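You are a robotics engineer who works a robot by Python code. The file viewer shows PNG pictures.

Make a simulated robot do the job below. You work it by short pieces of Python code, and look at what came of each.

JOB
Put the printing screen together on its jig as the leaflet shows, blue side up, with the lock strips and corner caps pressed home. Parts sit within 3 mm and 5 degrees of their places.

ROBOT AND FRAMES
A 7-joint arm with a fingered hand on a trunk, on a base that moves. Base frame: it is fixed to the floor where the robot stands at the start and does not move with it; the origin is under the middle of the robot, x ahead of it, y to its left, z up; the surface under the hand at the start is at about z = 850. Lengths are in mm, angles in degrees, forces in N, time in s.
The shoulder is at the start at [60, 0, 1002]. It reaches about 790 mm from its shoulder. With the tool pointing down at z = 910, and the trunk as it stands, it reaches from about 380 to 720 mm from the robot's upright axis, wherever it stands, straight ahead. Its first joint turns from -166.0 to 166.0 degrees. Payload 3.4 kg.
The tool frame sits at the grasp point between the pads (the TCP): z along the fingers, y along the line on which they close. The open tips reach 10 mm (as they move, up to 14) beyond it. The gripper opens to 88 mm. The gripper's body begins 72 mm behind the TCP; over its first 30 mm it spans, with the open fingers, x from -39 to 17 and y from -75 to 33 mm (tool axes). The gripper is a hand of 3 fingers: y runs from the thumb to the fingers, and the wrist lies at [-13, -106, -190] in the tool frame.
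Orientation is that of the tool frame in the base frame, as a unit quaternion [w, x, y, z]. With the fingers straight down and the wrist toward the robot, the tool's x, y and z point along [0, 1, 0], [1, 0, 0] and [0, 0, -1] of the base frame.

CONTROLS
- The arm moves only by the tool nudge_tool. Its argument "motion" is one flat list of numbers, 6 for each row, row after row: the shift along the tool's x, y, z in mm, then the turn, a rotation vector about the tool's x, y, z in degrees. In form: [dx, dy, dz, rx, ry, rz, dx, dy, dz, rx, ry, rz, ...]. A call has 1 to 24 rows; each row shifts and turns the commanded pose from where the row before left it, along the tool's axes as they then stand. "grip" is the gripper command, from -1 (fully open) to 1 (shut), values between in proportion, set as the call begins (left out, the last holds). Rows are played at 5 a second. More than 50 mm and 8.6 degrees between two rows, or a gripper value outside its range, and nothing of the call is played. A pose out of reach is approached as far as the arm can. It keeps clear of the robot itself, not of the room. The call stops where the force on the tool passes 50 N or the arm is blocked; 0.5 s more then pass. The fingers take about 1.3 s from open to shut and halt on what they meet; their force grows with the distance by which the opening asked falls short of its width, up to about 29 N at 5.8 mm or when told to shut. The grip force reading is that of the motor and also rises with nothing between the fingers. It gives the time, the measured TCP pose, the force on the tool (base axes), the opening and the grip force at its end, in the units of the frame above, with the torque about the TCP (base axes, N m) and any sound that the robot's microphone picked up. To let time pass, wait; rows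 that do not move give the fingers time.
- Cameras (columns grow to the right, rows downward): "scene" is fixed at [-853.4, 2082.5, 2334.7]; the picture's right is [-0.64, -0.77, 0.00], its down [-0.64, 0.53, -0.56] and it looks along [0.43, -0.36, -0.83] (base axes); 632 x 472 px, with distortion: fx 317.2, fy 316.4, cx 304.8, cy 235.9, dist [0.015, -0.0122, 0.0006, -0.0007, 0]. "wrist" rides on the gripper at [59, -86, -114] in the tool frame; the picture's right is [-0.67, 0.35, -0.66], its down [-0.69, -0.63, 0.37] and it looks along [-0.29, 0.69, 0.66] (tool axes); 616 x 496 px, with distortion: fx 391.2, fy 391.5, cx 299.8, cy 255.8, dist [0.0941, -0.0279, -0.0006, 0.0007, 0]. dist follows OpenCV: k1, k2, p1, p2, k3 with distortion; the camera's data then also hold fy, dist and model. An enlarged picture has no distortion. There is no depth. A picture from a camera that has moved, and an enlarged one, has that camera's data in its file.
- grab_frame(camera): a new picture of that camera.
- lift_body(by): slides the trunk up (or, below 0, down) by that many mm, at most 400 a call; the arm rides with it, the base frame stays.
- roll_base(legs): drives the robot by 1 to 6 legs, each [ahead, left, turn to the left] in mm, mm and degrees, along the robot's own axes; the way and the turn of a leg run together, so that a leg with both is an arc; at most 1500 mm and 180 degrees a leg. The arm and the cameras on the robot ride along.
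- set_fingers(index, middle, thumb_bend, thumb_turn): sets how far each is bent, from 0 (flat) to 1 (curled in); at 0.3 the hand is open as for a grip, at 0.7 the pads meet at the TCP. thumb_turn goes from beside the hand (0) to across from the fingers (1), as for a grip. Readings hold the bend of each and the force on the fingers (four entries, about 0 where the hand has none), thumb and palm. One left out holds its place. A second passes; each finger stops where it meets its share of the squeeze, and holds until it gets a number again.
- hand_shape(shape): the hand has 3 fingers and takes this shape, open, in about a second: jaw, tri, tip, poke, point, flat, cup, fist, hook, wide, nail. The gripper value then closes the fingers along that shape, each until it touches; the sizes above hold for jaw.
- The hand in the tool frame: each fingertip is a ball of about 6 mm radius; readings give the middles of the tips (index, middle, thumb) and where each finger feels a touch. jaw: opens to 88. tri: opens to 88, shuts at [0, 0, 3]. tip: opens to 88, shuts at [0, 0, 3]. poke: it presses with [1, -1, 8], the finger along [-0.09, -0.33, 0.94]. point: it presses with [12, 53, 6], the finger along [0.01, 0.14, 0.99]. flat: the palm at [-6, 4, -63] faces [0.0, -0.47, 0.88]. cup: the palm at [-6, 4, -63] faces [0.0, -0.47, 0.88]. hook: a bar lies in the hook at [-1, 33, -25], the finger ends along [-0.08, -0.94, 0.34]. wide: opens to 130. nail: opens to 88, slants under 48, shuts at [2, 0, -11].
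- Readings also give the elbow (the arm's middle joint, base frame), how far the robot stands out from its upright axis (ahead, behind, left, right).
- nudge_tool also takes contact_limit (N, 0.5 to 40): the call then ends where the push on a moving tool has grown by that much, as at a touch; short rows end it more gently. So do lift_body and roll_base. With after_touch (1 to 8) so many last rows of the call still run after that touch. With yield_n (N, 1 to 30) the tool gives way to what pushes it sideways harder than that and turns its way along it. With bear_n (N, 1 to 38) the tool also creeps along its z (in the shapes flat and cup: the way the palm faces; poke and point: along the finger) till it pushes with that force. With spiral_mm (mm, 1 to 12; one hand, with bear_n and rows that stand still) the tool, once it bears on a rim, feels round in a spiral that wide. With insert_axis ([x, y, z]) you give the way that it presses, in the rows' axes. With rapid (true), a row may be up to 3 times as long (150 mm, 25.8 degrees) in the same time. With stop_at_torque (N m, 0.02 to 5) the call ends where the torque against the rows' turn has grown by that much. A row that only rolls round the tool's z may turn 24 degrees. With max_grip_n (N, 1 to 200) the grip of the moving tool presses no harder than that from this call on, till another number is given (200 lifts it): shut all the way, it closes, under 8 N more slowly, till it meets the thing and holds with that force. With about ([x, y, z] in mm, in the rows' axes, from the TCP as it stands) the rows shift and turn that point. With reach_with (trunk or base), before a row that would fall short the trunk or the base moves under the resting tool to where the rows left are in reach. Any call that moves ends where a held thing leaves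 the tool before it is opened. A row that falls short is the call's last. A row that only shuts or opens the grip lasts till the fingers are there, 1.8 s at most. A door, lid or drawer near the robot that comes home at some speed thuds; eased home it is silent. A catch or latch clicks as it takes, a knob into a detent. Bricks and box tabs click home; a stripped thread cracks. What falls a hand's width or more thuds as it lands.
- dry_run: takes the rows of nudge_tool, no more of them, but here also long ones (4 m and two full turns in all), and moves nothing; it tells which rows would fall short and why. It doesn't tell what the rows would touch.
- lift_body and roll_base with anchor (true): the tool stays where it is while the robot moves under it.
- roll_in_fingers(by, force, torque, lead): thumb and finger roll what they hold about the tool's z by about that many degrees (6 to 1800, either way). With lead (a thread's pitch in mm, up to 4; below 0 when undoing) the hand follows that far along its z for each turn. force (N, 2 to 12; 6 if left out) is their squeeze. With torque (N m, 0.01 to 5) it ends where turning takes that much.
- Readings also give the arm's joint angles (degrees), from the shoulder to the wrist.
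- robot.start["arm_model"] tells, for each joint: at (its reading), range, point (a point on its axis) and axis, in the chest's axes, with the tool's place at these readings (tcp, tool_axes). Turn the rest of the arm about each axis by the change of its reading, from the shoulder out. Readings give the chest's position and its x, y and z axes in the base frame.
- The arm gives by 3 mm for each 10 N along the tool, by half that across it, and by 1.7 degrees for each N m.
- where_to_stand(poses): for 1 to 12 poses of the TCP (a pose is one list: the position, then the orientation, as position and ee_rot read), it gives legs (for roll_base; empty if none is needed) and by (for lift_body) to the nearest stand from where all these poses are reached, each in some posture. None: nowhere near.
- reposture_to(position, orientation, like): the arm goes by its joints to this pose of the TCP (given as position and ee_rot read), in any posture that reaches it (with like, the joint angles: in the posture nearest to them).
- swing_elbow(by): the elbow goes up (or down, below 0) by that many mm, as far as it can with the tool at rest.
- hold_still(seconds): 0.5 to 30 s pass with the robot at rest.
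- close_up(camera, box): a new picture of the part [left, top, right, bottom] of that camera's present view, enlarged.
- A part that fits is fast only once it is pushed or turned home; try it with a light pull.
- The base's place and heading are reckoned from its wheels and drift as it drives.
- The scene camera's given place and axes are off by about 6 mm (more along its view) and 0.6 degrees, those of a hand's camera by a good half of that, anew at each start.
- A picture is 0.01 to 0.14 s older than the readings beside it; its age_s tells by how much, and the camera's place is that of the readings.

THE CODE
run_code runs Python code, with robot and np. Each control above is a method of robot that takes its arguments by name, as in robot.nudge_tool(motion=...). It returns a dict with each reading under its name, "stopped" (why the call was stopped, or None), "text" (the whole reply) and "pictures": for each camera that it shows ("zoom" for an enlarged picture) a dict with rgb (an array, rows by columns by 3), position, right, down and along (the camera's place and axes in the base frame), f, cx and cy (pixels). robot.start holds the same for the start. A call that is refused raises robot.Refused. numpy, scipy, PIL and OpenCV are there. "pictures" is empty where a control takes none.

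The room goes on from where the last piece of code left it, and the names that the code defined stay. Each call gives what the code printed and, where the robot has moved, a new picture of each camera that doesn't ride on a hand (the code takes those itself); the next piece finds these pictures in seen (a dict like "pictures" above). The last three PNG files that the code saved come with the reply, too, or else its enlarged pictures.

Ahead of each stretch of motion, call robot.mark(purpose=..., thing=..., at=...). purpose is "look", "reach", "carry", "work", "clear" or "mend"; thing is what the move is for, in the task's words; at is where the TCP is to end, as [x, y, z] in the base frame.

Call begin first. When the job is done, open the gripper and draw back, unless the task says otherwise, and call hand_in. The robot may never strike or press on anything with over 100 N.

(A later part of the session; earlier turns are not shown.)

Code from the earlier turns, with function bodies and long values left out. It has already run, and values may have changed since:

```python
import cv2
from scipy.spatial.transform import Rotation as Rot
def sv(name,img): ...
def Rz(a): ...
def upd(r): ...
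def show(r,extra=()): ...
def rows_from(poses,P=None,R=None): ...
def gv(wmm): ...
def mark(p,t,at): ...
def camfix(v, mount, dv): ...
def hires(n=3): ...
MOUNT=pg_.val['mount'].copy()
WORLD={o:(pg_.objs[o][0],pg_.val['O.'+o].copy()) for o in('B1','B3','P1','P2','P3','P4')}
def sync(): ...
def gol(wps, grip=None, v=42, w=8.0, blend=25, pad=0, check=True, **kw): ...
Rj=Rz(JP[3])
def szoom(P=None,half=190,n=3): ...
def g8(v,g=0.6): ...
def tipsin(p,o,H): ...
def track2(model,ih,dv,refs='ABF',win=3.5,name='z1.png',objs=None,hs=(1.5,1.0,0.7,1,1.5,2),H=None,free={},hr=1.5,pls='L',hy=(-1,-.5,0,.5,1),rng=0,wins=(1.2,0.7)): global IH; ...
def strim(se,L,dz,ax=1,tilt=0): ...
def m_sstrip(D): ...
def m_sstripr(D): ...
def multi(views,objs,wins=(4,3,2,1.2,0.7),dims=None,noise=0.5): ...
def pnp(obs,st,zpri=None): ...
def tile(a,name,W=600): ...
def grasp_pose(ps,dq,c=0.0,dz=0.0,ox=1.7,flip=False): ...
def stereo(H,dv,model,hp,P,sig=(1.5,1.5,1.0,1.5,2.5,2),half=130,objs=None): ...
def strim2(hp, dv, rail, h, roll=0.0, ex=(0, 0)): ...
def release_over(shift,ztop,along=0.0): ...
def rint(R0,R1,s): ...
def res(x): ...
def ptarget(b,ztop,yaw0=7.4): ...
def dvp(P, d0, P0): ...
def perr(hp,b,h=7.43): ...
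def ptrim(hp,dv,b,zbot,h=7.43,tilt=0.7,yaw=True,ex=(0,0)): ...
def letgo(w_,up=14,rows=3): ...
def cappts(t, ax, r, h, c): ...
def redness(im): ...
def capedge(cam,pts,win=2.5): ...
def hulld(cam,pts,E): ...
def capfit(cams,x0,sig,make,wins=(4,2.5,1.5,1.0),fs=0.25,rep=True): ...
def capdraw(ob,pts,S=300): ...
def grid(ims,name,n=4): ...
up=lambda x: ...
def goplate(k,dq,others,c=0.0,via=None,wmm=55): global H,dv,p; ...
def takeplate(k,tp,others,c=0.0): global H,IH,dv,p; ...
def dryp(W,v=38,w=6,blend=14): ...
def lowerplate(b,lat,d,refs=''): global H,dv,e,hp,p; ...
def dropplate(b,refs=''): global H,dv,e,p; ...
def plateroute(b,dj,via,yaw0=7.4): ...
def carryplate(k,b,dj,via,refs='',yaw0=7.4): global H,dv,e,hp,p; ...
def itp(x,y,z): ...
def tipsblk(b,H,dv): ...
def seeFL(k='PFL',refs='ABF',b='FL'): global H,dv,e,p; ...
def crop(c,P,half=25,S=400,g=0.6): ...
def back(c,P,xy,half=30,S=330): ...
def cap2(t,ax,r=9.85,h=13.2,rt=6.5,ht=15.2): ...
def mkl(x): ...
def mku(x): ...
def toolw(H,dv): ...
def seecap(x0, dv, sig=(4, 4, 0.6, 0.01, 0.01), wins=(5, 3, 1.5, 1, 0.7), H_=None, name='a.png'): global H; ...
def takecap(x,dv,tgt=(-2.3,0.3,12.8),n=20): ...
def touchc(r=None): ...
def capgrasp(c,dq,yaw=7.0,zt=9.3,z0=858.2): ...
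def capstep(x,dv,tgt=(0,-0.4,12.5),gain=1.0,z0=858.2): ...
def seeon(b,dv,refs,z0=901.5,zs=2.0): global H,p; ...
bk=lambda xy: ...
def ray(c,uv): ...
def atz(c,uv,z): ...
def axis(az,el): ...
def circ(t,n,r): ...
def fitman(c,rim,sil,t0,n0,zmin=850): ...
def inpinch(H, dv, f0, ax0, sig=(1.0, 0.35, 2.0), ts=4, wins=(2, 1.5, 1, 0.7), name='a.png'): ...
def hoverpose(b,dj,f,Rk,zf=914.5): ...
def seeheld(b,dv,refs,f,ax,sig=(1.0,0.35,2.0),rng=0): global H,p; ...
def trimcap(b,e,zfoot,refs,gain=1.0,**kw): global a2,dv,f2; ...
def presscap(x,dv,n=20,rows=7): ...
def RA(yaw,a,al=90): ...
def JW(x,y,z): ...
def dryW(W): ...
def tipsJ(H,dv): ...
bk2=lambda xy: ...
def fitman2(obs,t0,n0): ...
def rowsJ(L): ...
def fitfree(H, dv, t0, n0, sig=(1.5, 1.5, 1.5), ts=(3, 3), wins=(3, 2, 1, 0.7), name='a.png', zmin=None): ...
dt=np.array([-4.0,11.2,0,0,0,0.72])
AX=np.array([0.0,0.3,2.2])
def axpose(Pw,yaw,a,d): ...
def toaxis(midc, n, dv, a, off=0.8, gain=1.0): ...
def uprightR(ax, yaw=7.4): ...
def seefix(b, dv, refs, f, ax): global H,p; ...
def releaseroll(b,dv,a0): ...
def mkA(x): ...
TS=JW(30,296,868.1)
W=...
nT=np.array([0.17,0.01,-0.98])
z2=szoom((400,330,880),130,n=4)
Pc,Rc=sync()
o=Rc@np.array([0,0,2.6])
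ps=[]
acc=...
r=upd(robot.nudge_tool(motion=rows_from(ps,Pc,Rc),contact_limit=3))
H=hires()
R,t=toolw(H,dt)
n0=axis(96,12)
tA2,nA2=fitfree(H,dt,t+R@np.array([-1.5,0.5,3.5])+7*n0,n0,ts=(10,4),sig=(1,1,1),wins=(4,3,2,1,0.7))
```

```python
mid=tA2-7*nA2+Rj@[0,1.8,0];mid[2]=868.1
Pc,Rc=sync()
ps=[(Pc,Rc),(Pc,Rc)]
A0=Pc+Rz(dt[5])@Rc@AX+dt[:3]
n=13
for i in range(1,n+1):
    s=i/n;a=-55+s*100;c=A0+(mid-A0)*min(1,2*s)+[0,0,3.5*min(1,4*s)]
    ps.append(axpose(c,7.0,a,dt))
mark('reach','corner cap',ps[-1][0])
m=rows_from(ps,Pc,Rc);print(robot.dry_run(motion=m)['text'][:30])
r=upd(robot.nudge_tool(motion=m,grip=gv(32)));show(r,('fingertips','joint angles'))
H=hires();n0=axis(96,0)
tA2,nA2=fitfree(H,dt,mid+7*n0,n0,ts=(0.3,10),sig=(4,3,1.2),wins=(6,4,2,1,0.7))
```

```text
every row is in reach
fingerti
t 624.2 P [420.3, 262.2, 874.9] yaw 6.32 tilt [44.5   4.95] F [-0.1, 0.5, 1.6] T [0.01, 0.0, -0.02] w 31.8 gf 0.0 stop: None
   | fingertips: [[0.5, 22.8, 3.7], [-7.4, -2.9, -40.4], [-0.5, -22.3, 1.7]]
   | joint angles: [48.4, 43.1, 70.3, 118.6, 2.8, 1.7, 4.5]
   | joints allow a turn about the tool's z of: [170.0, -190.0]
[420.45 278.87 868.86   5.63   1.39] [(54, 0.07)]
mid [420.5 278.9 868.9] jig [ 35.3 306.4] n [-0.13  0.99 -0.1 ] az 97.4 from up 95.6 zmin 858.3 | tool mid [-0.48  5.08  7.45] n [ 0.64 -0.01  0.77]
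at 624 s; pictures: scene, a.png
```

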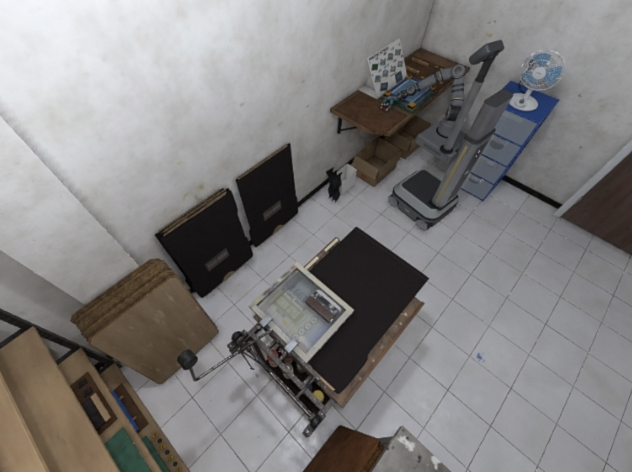

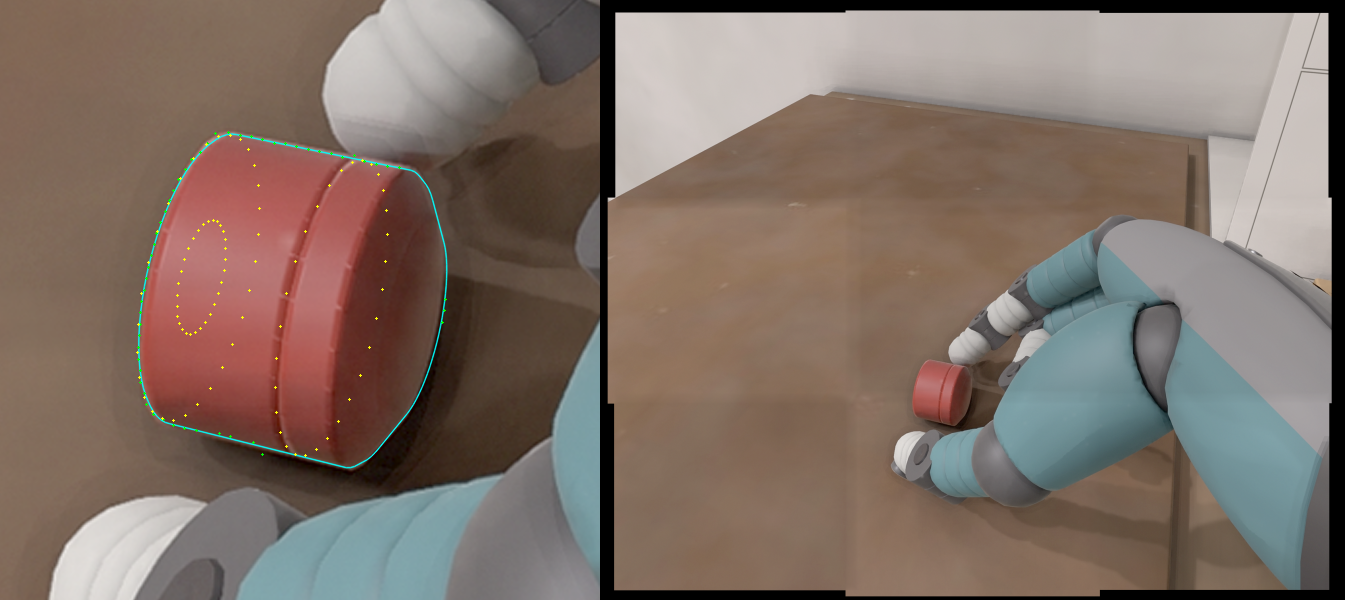

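```python
tA2,nA2=fitfree(H,dt,tA2,nA2,ts=(3,4),sig=(2,2,1.2),wins=(1.5,1,0.7),name='b.png')
midc=tA2-7*nA2
r=toaxis(midc,nA2,dt,45)
H=hires()
tA2,nA2=fitfree(H,dt,tA2,nA2,ts=(2,4),sig=(2,2,1.2),wins=(2.5,1.5,1,0.7))
```

```text
[420.43 278.86 868.92  -0.04   0.2 ] [(54, 0.04)]
mid [420.4 278.9 868.9] jig [ 35.2 306.4] n [-0.13  0.99 -0.1 ] az 97.6 from up 95.6 zmin 858.4 | tool mid [-0.44  5.05  7.4 ] n [ 0.64 -0.01  0.77]
step [ 5.13  2.96 -3.67] dyaw 0.6
t 625.0 P [425.4, 265.5, 869.8] yaw 6.87 tilt [44.59  5.43] F [0.0, -0.8, -0.3] T [0.0, 0.01, 0.01] w 31.8 gf 0.0 stop: None
   | fingertips: [[0.5, 22.8, 3.7], [-7.4, -2.9, -40.4], [-0.5, -22.3, 1.7]]
   | joints allow a turn about the tool's z of: [170.0, -160.0]
[420.37 278.66 867.92   0.12   0.27] [(59, 0.05)]
mid [420.4 278.7 867.9] jig [ 35.2 306.2] n [-0.14  0.99 -0.1 ] az 97.9 from up 95.7 zmin 857.4 | tool mid [-0.04 -0.57  2.67] n [ 0.63 -0.01  0.77]
at 625 s; pictures: scene, b.png, a.png
```

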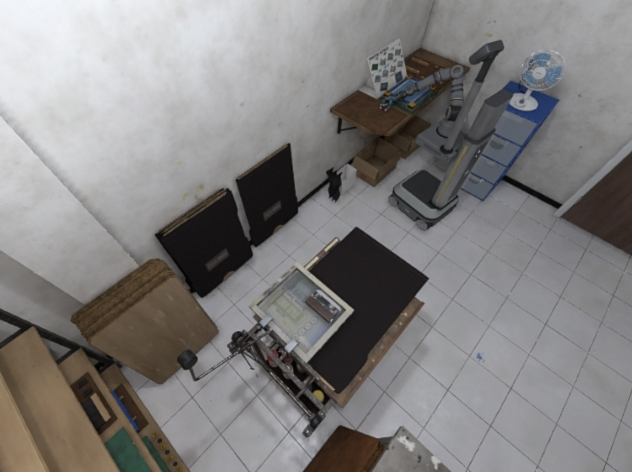

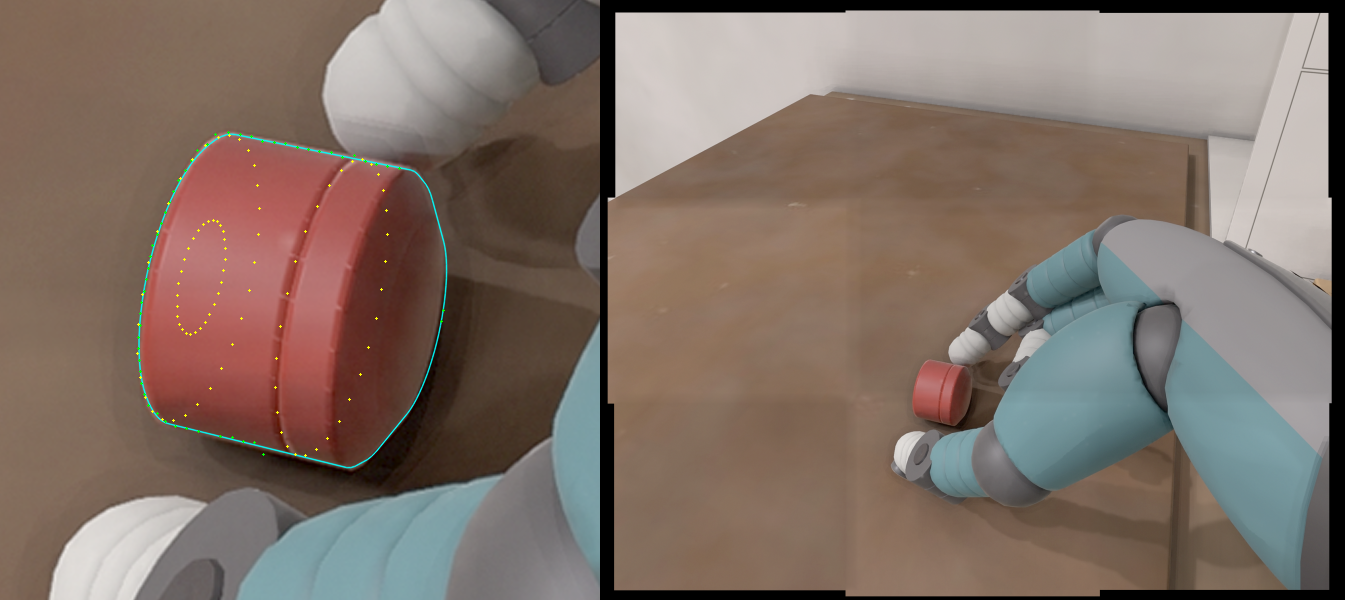

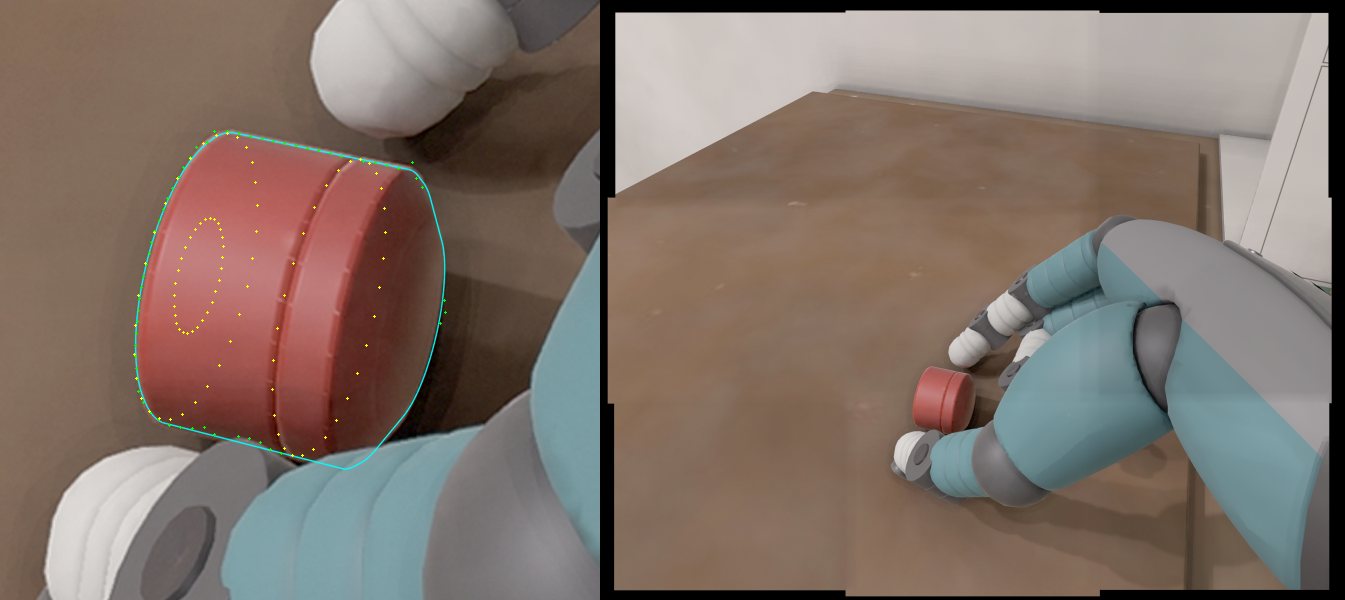

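```python
r=upd(robot.nudge_tool(motion=[0.0]*6,grip=1.0,max_grip_n=6));show(r,('finger forces','fingertips'))
H=hires();HG11=H
aK=-np.array([0.63,0.0,0.77]);fK,aK=inpinch(H,dt,np.array([0.0,-0.5,1.6])-7.5*aK,aK,sig=(1.2,0.4,1.2),ts=5)
```

```text
t 626.7 P [425.7, 265.4, 869.8] yaw 6.88 tilt [44.57  5.26] F [-0.7, 0.5, -0.2] T [-0.02, -0.02, 0.01] w 12.8 gf 5.9 stop: None
   | mean force: [0.02, 0.18, 0.16]
   | finger forces: [5.5, 0.0, 0.1, 0.1, 5.5, 0.0]
   | fingertips: [[0.6, 11.7, 3.8], [-5.7, -2.3, -46.0], [-1.0, -14.4, 3.1]]
   | touch: [[-0.1, 9.5, 4.2], -, [0.0, -10.0, 3.1]]
   | joints allow a turn about the tool's z of: [170.0, -160.0]
[ 0.27 -0.45  0.67  0.69 -1.19] [(43, 0.03)]
mid in tool [ 0.27 -0.45  0.67] foot [ 5.09 -0.6   6.42] axis [-0.64  0.02 -0.77] world axis [ 0.15 -0.98  0.09]
at 627 s; pictures: scene, a.png
```

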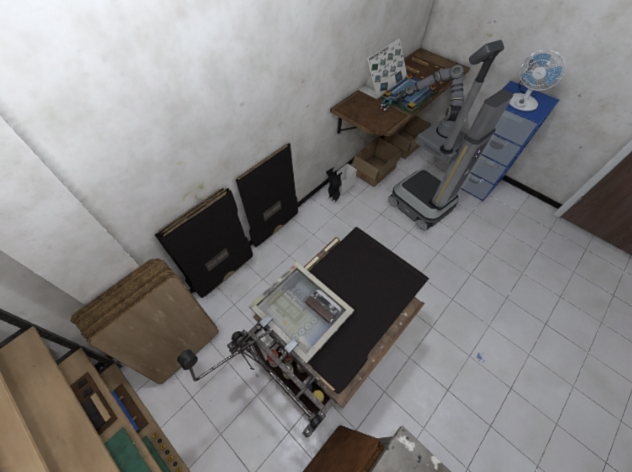

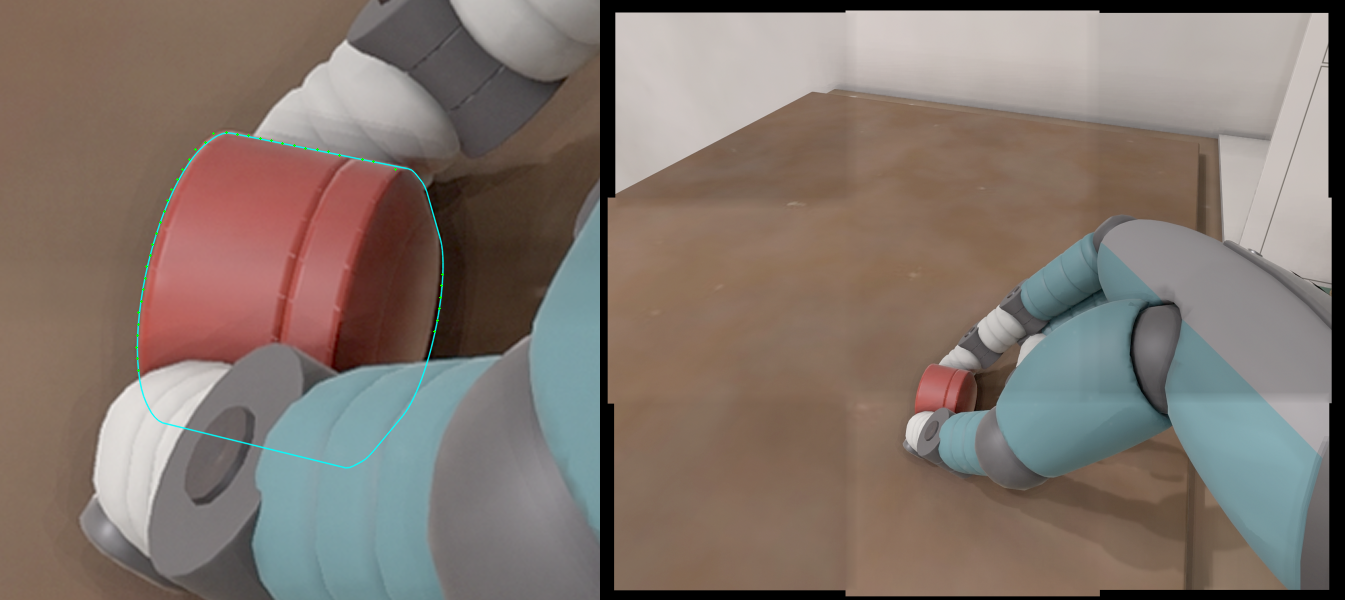

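```python
dnl=np.array([-2.0,10.5,0.3,0,0,0.66])
Ru,a_=uprightR(aK);print(a_)
Rk=Rz(-dnl[5])@Ru;Pn=hoverpose('NL',dnl,fK,Rk,zf=917);print(Pn)
mark('carry','corner cap',Pn)
Pc,Rc=sync()
W1=[(Pc+[0,0,8],Rc),(Pc+[-8,-4,24],RA(7,25))]
W2=[(np.array([365,200,922.]),RA(7,-12)),(Pn+[12,20,10],Rk),(Pn,Rk)]
print(dryp(W1+W2,v=25,w=7,blend=8))
r=gol(W1,v=14,w=7,blend=6);print(r['fingertips'],r['finger forces'])
H=hires();f2,a2=inpinch(H,dt,fK,aK,sig=(1.2,0.4,1.2),ts=5)
```

```text
-39.974576444506624
[298.68  95.27 924.9 ]
('every row is in reach', 15)
t 628.3 P [415.1, 262.3, 894.1] yaw 6.84 tilt [25.01  3.13] F [-0.2, -0.1, 0.0] T [-0.01, -0.01, 0.02] w 12.8 gf 6.3 stop: None
   | touch: [[0.0, 8.3, 5.0], -, [0.0, -9.4, 2.1]]
   | joints allow a turn about the tool's z of: [140.0, -160.0]
   aim [416.37 261.44 893.55] rows 5 joints [26.0, 17.3, 50.3, 115.1, 2.6, 11.9, 15.5]
[[0.6, 11.7, 3.8], [-6.3, -2.1, -49.4], [-0.3, -13.7, 1.9]] [5.6, 0.0, 0.1, 0.1, 5.5, 0.0]
[ 0.29 -0.46  0.74  0.66 -0.44] [(40, 0.03)]
mid in tool [ 0.29 -0.46  0.74] foot [ 5.17 -0.67  6.43] axis [-0.65  0.03 -0.76] world axis [ 0.15 -0.9   0.41]
at 628 s; pictures: scene, a.png
```

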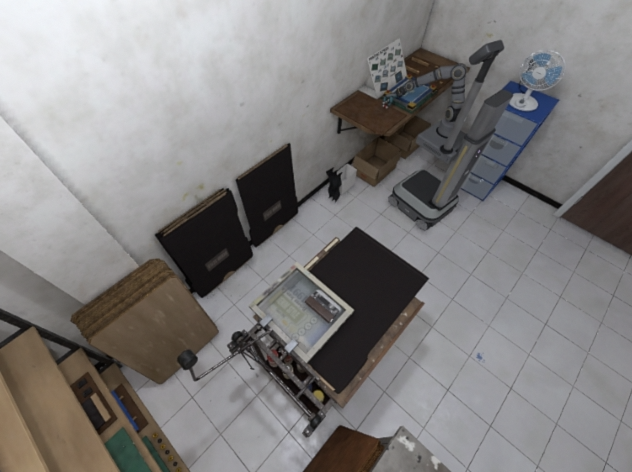

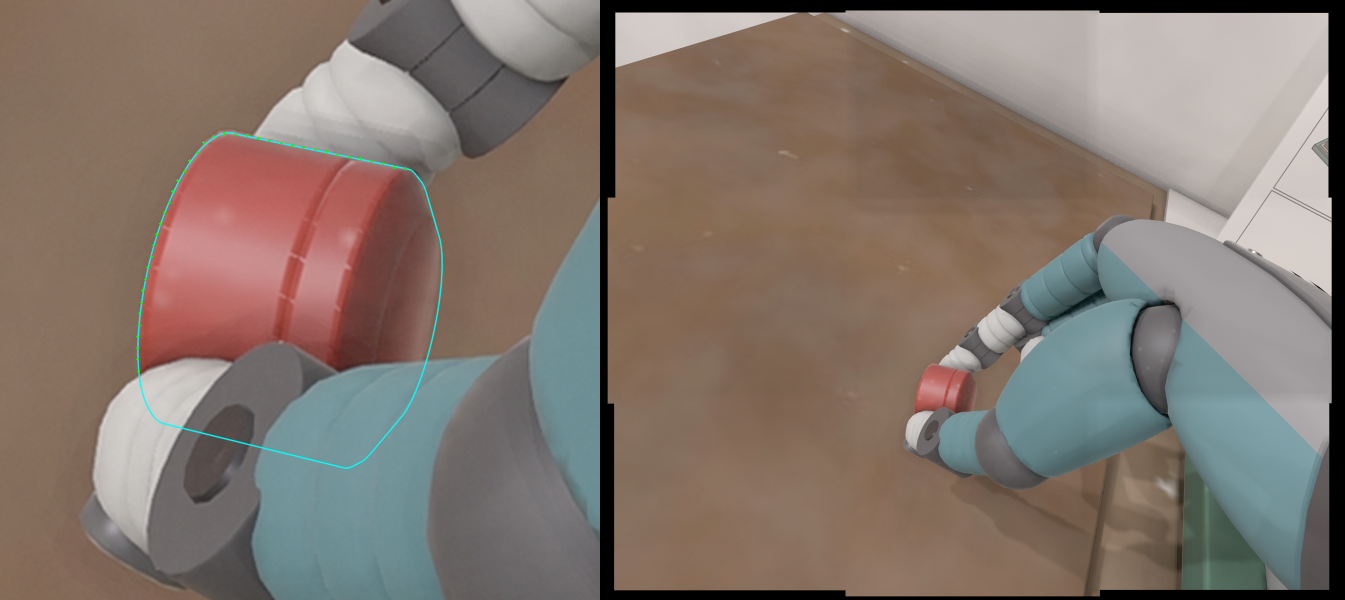

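```python
fK,aK=f2,a2
Ru,a_=uprightR(aK);print(a_)
Rk=Rz(-dnl[5])@Ru;Pn=hoverpose('NL',dnl,fK,Rk,zf=917)
W2=[(np.array([365,195,924.]),RA(7,-12)),(Pn+[12,20,10],Rk),(Pn,Rk)]
r=gol(W2,v=22,w=7,blend=8);print(r['fingertips'],r['finger forces'])
H=hires();p,_=track2(None,None,dnl,H=H,refs='ABN',rng=3);dv=p.val['V.v'].copy()
dv,e=seefix('NL',dv,'ABN',fK,aK)
```

```text
-40.63644404570467
t 631.4 P [297.0, 94.5, 927.2] yaw 6.66 tilt [-40.13  -5.82] F [-0.4, 1.0, -0.8] T [0.02, -0.03, 0.03] w 12.8 gf 5.9 stop: None
   | touch: [[0.0, 9.1, 4.3], -, [0.9, -10.3, 2.7]]
   | joints allow a turn about the tool's z of: [120.0, -210.0]
   aim [298.7   95.32 924.96] rows 13 joints [6.7, -19.0, 41.6, 139.8, -55.1, 45.4, 51.0]
[[0.6, 11.7, 3.8], [-7.4, -1.7, -49.7], [1.2, -13.4, 3.1]] [5.3, 0.0, 0.0, 0.0, 5.3, 0.1]
coarse [ 0.5 -0.5  0. ]
A-v/L:118,0.05 B-v/L:53,0.05 N-v/L:116,0.04
V.v [-1.26 10.4  -0.98 -0.06 -0.05  0.74] +- [0.1  0.11 0.11 0.02 0.02 0.02]
v/J:214,0.16 v/NL:60,0.12 v/FL:57,0.04 v/RN:66,0.13 v/RL:126,0.16 v/M:42,0.04 v/QF:36,0.21 v/QN:74,0.14 v/QR:44,0.24 v/QL:36,0.25 v/PNL:170,0.11 v/PFL:136,0.14
A-v/L:118,0.05 B-v/L:51,0.05 N-v/L:116,0.03
V.v [-1.14 10.26 -1.14 -0.08 -0.08  0.76] +- [0.1  0.11 0.11 0.02 0.02 0.02]
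v/J:215,0.13 v/NL:59,0.10 v/FL:57,0.04 v/RN:65,0.18 v/RL:127,0.16 v/M:42,0.07 v/QF:35,0.19 v/QN:73,0.11 v/QR:44,0.25 v/QL:35,0.29 v/PNL:170,0.10 v/PFL:135,0.13
foot off pin (jig) [ -1.09  -1.16 917.4 ] axis [0.01 0.   1.  ]
at 631 s; pictures: scene, z1.png, a.png
```

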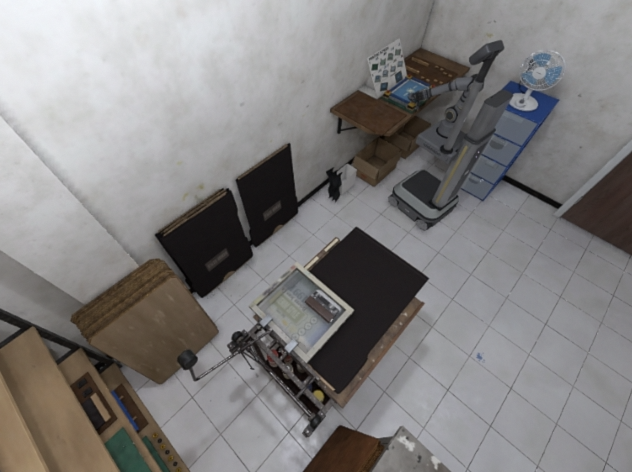

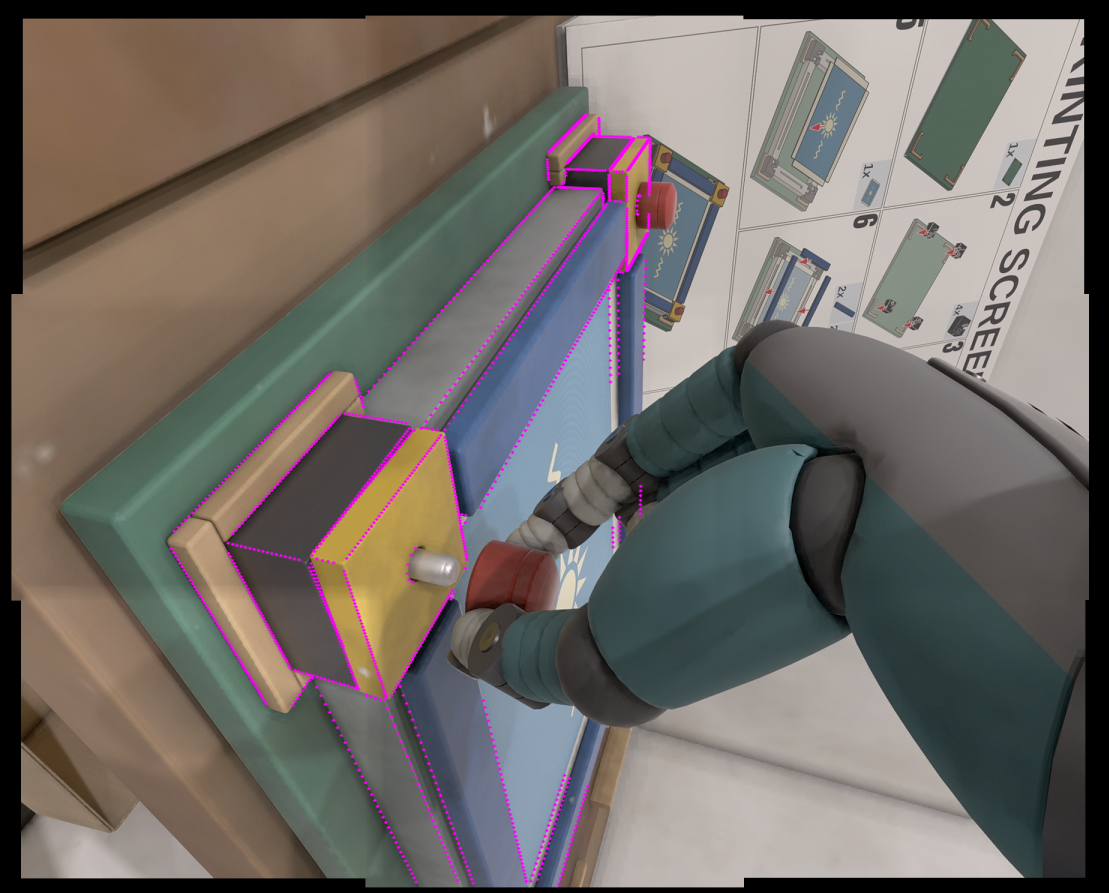

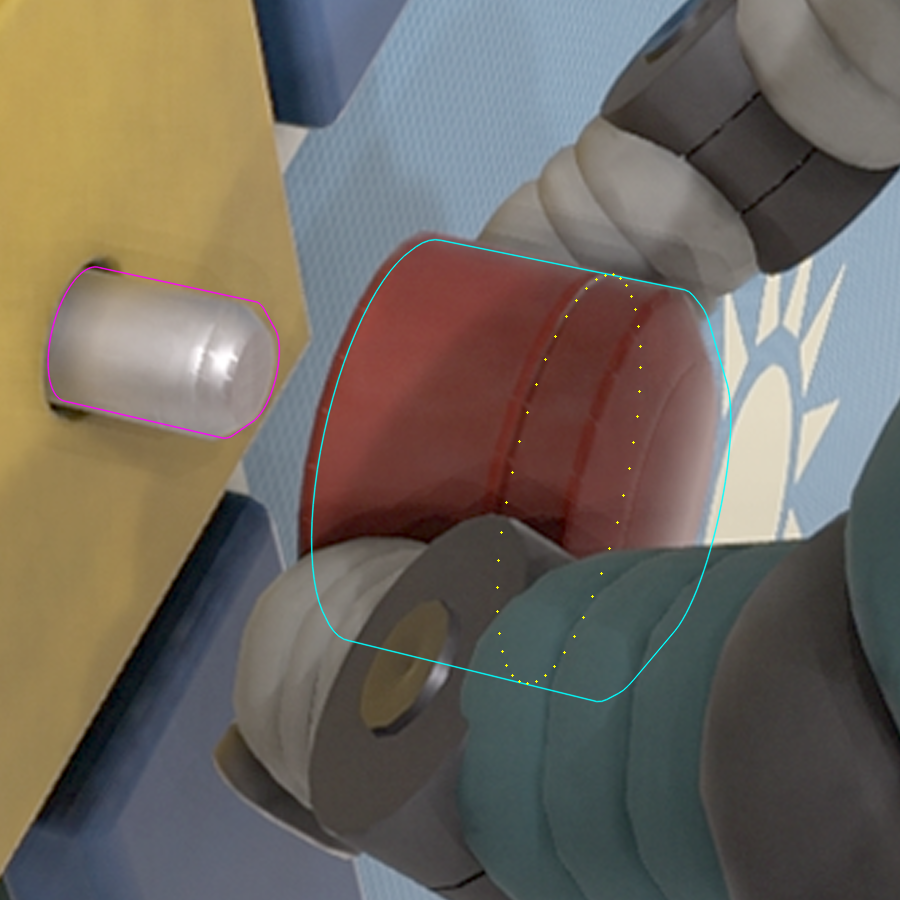

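```python
fK=fK-aK*0.55
r=upd(robot.nudge_tool(motion=rowsJ([(1.0,1.0,-4.8)])));show(r)
dv,e=seefix('NL',dv,'ABN',fK,aK)
```

```text
t 632.0 P [298.1, 95.8, 920.9] yaw 6.58 tilt [-40.11  -5.79] F [-1.1, 0.0, 0.3] T [0.0, 0.01, 0.05] w 12.8 gf 6.3 stop: None
   | touch: [[0.2, 9.4, 2.8], -, [0.5, -9.4, 3.0]]
   | joints allow a turn about the tool's z of: [120.0, -210.0]
A-v/L:117,0.06 B-v/L:48,0.04 N-v/L:114,0.04
V.v [-1.1  10.24 -0.26 -0.12 -0.12  0.76] +- [0.1  0.12 0.1  0.02 0.02 0.02]
v/J:215,0.13 v/NL:58,0.09 v/FL:57,0.09 v/RN:59,0.21 v/RL:130,0.16 v/M:36,0.10 v/QF:32,0.21 v/QN:67,0.12 v/QR:42,0.30 v/QL:44,0.12 v/PNL:153,0.08 v/PFL:128,0.13
foot off pin (jig) [  0.44  -0.04 911.73] axis [0.01 0.   1.  ]
at 632 s; pictures: scene, z1.png, a.png
```

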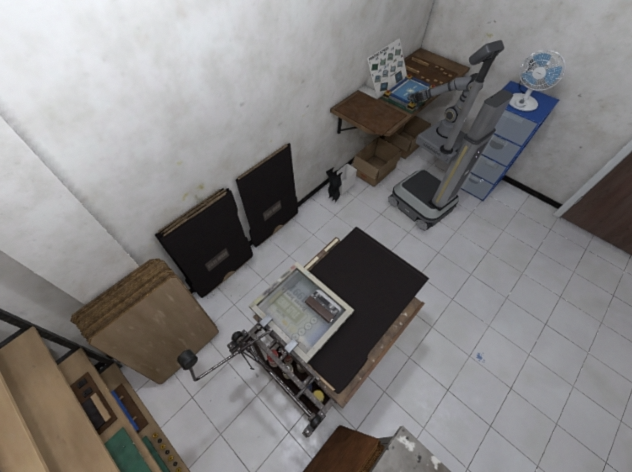

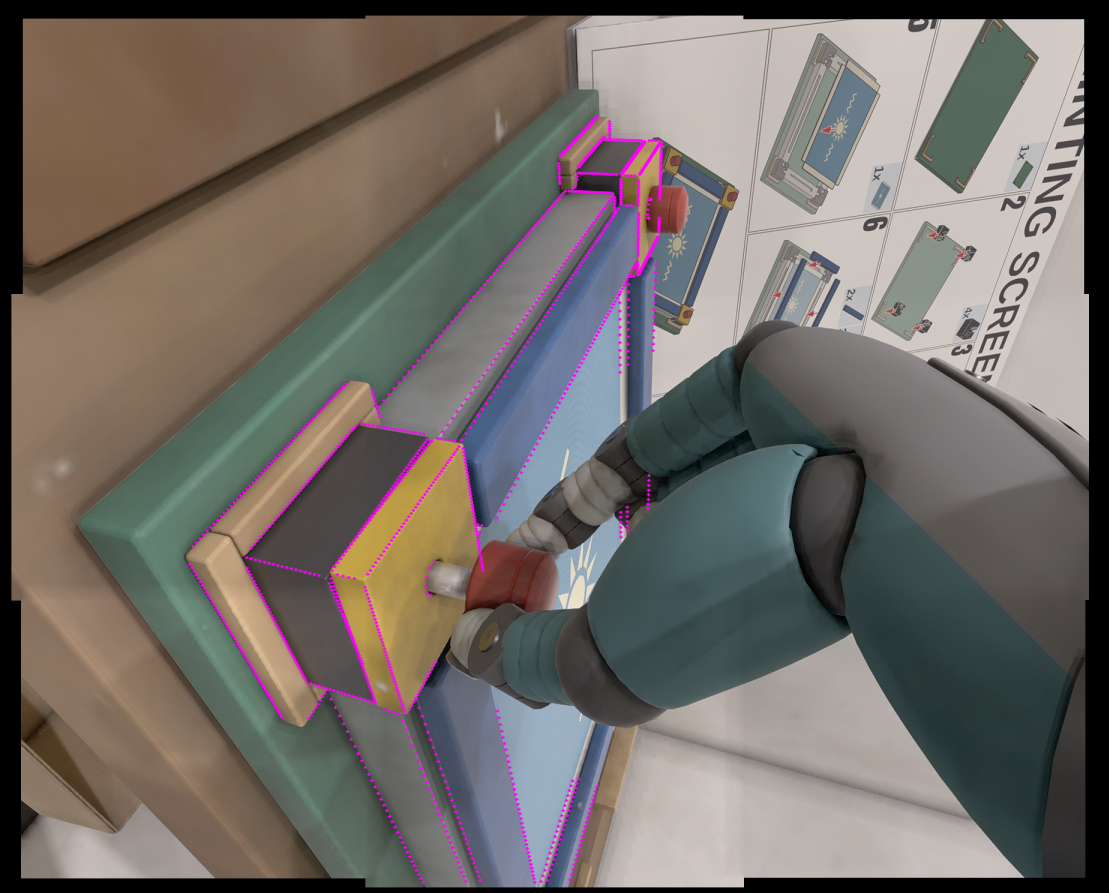

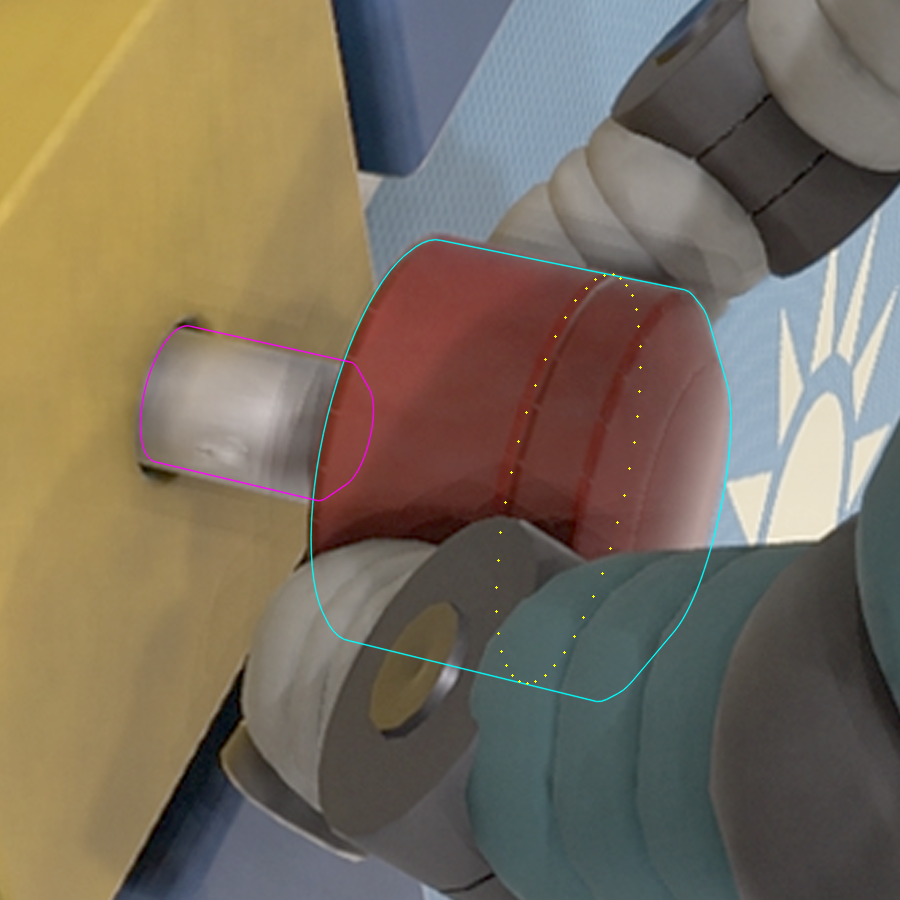

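```python
r=upd(robot.nudge_tool(motion=rowsJ([(-0.4,0,-1.0)]+[(0,0,-1.65)]*4),contact_limit=2.5));show(r,('finger forces',))
dv,e=seefix('NL',dv,'ABN',fK,aK)
```

```text
t 633.5 P [299.0, 97.8, 917.5] yaw 6.66 tilt [-40.13  -5.82] F [-0.7, -0.5, -0.5] T [0.01, 0.01, 0.01] w 12.6 gf 6.2 stop: stopped in row 5: the force on the tool changed by as much as was asked; the commanded pose now lies on the row's line, as far along as the tool got
   | finger forces: [5.2, 0.0, 0.0, 0.1, 5.9, 0.0]
   | touch: [[0.1, 7.1, 3.0], -, [-0.3, -9.7, 3.1]]
   | joints allow a turn about the tool's z of: [120.0, -220.0]
   | stopped in row 5: the force on the tool changed by as much as was asked; the commanded pose now lies on the row's line, as far along as the tool got
A-v/L:117,0.05 B-v/L:46,0.04 N-v/L:111,0.03
V.v [-1.76  9.43 -1.21 -0.08 -0.01  0.68] +- [0.11 0.14 0.12 0.02 0.02 0.02]
v/J:214,0.09 v/NL:65,0.16 v/FL:57,0.05 v/RN:57,0.23 v/RL:126,0.14 v/M:51,0.05 v/QF:29,0.26 v/QN:62,0.05 v/QR:42,0.29 v/QL:74,0.14 v/PNL:91,0.07 v/PFL:129,0.16
foot off pin (jig) [  0.68   0.79 907.34] axis [0.01 0.   1.  ]
at 634 s; pictures: scene, z1.png, a.png
```

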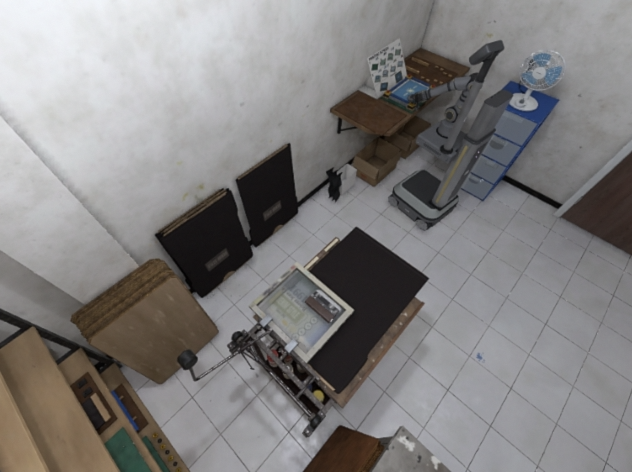

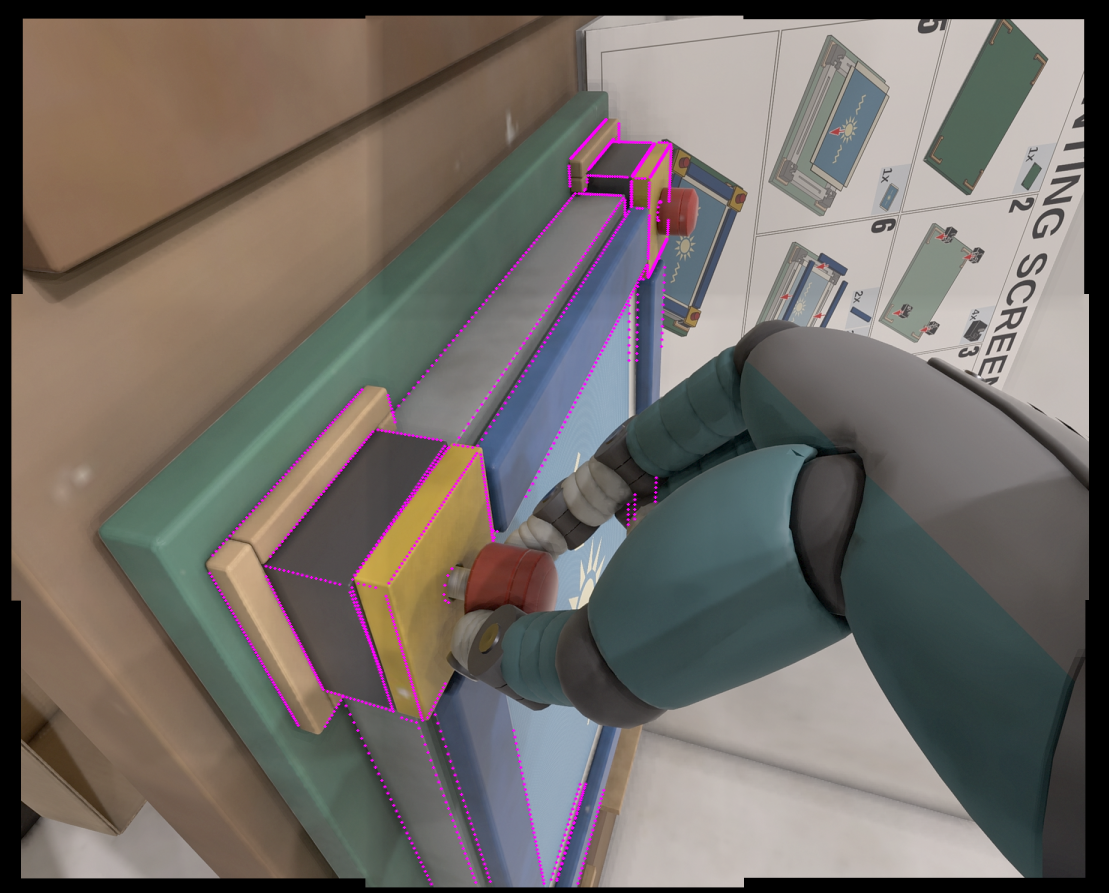

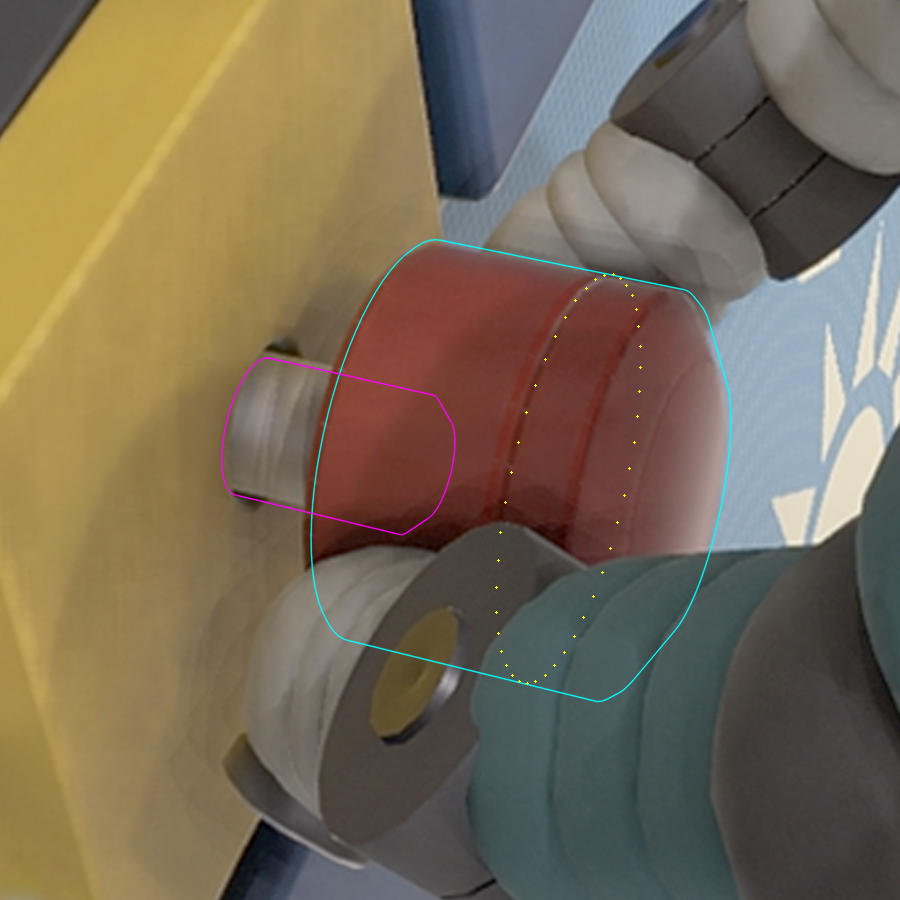

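```python
r=upd(robot.nudge_tool(motion=rowsJ([(-0.6,-0.7,-0.5)]+[(0,0,-1.1)]*3),contact_limit=3.5));show(r,('finger forces',))
dv,e=seefix('NL',dv,'ABN',fK,aK)
```

```text
t 634.7 P [299.0, 96.5, 913.7] yaw 6.58 tilt [-40.11  -5.79] F [0.0, -0.1, 0.6] T [-0.03, 0.03, 0.0] w 12.6 gf 5.9 stop: None
   | finger forces: [5.6, 0.1, 0.0, 0.1, 5.6, 0.0]
   | touch: [[-0.7, 7.8, 3.0], -, [-0.2, -9.6, 2.2]]
   | joints allow a turn about the tool's z of: [120.0, -220.0]
A-v/L:118,0.07 B-v/L:47,0.05 N-v/L:115,0.05
V.v [-2.05  9.61 -1.24 -0.09 -0.08  0.73] +- [0.11 0.13 0.11 0.02 0.02 0.02]
v/J:214,0.14 v/NL:66,0.09 v/FL:57,0.09 v/RF:11,0.37 v/RN:56,0.14 v/RL:128,0.16 v/M:50,0.05 v/QF:23,0.16 v/QN:60,0.17 v/QR:40,0.30 v/QL:106,0.19 v/PNL:142,0.14 v/PFL:130,0.14
foot off pin (jig) [  0.07   0.26 903.54] axis [0.01 0.   1.  ]
at 635 s; pictures: scene, z1.png, a.png
```

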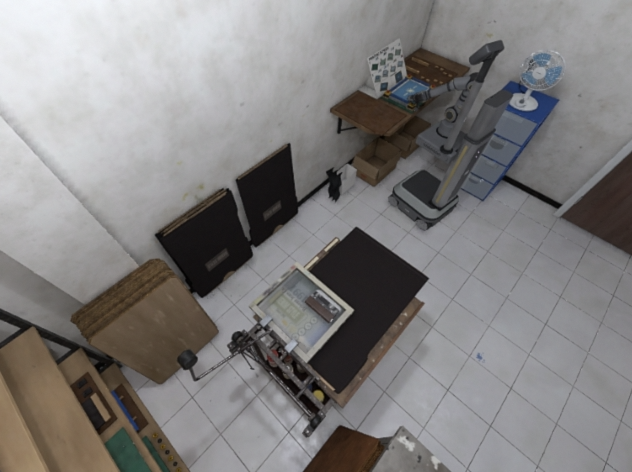

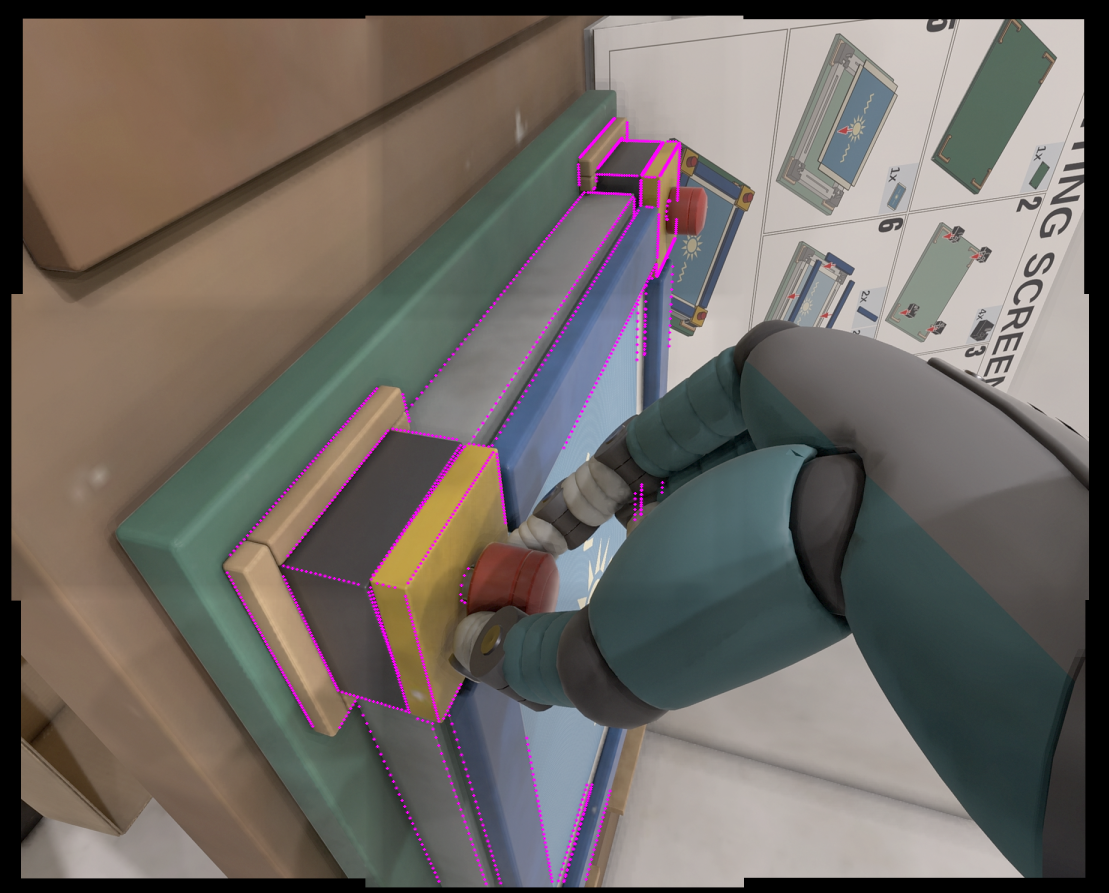

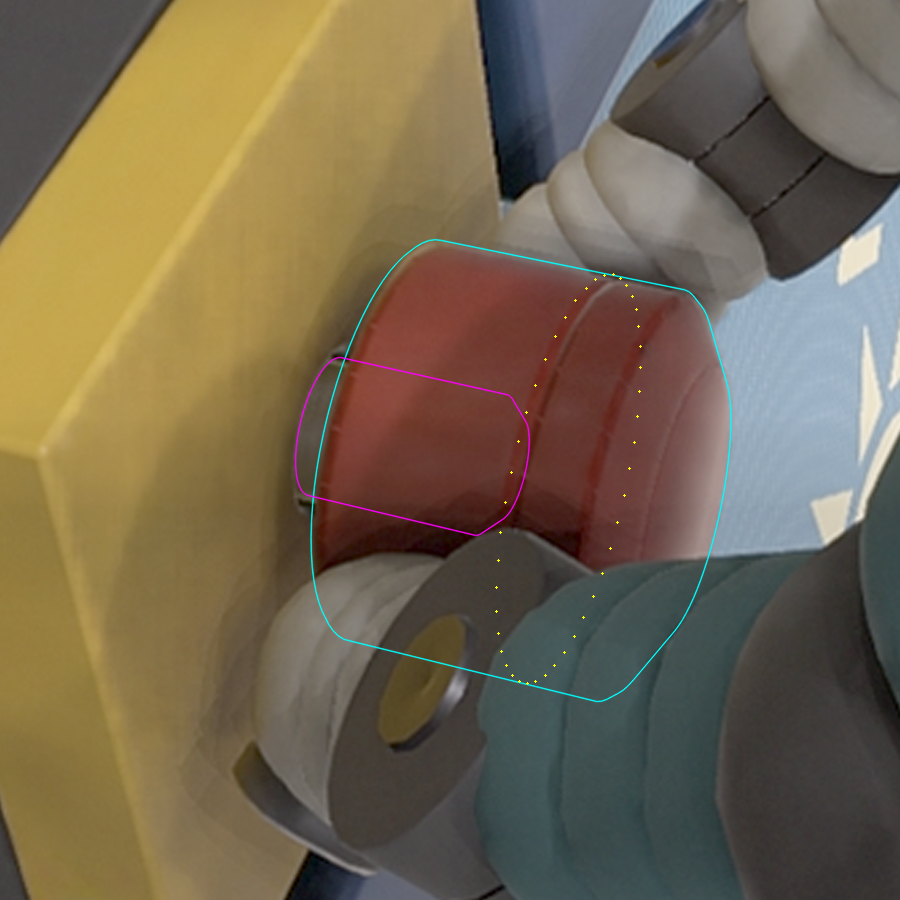

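```python
Pc,Rc=sync();Pe=np.r_[WORLD['NL'][1][:2],931.0]+Rj@[1.5,0,0]-dnl[:3]
ps=[(Pc+(Pe-Pc)*np.array([s,s,min(1,1.35*s)]),RA(6.7,a_*(1-s))) for s in np.linspace(1/6,1,6)]
d=robot.dry_run(motion=rows_from(ps,Pc,Rc));print(d['text'][:300])
if d['text'].startswith('every'):
    r=releaseroll('NL',dnl,a_);print(r['joint angles'])
    dv,x,e=seeon('NL',dnl,'ABN')
```

```text
every row is in reach
fingertips at the last pose, as now bent (base frame): [[312.0, 97.0, 927.0], [299.0, 89.0, 981.0], [286.0, 94.0, 928.0]]
t 638.0 P [300.1, 95.6, 930.8] yaw 6.73 tilt [-0.23 -0.26] F [-0.2, -0.7, 0.5] T [-0.01, -0.02, -0.02] w 24.5 gf 0.0 stop: None
   | fingertips: [[-0.1, 19.8, 4.2], [-7.0, -3.5, -40.6], [0.3, -20.8, 2.9]]
   | joints allow a turn about the tool's z of: [150.0, -210.0]
[-16.1, -26.1, -6.9, 140.7, -7.3, 28.3, 5.7]
A-v/L:120,0.05 B-v/L:111,0.05 N-v/L:117,0.02
V.v [-2.2   9.9   0.08  0.02 -0.08  0.66] +- [0.07 0.06 0.16 0.02 0.03 0.01]
O.PNL [296.65 105.15 899.9    4.73   0.01  -0.04] +- [0.13 0.09 0.18 0.23 0.19 0.18]
v/J:213,0.09 v/NL:75,0.13 v/FL:84,0.29 v/RN:30,0.10 v/RL:117,0.24 v/M:56,0.09 v/QF:24,0.25 v/QN:31,0.27 v/QR:10,0.04 v/QL:64,0.20 v/PNL:148,0.03 v/PFL:146,0.14
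bottom centre off pin (jig) [ 0.38 -0.4 ] bottom z 892.5 yaw -2.51 tilt [ 0. -0.]
[296.27 105.44 901.98   1.61   2.99] [(38, 0.03)]
cap foot in tool [ 0.36 -1.53 28.79] tips rel foot [[21.2, -0.4, 24.7], [-2.3, -7.1, 69.4], [-19.4, 0.0, 25.8]]
foot off pin (jig) [  0.03  -0.06 901.98] tilt [1.6 3. ]
at 638 s; pictures: scene, z1.png, a.png
```

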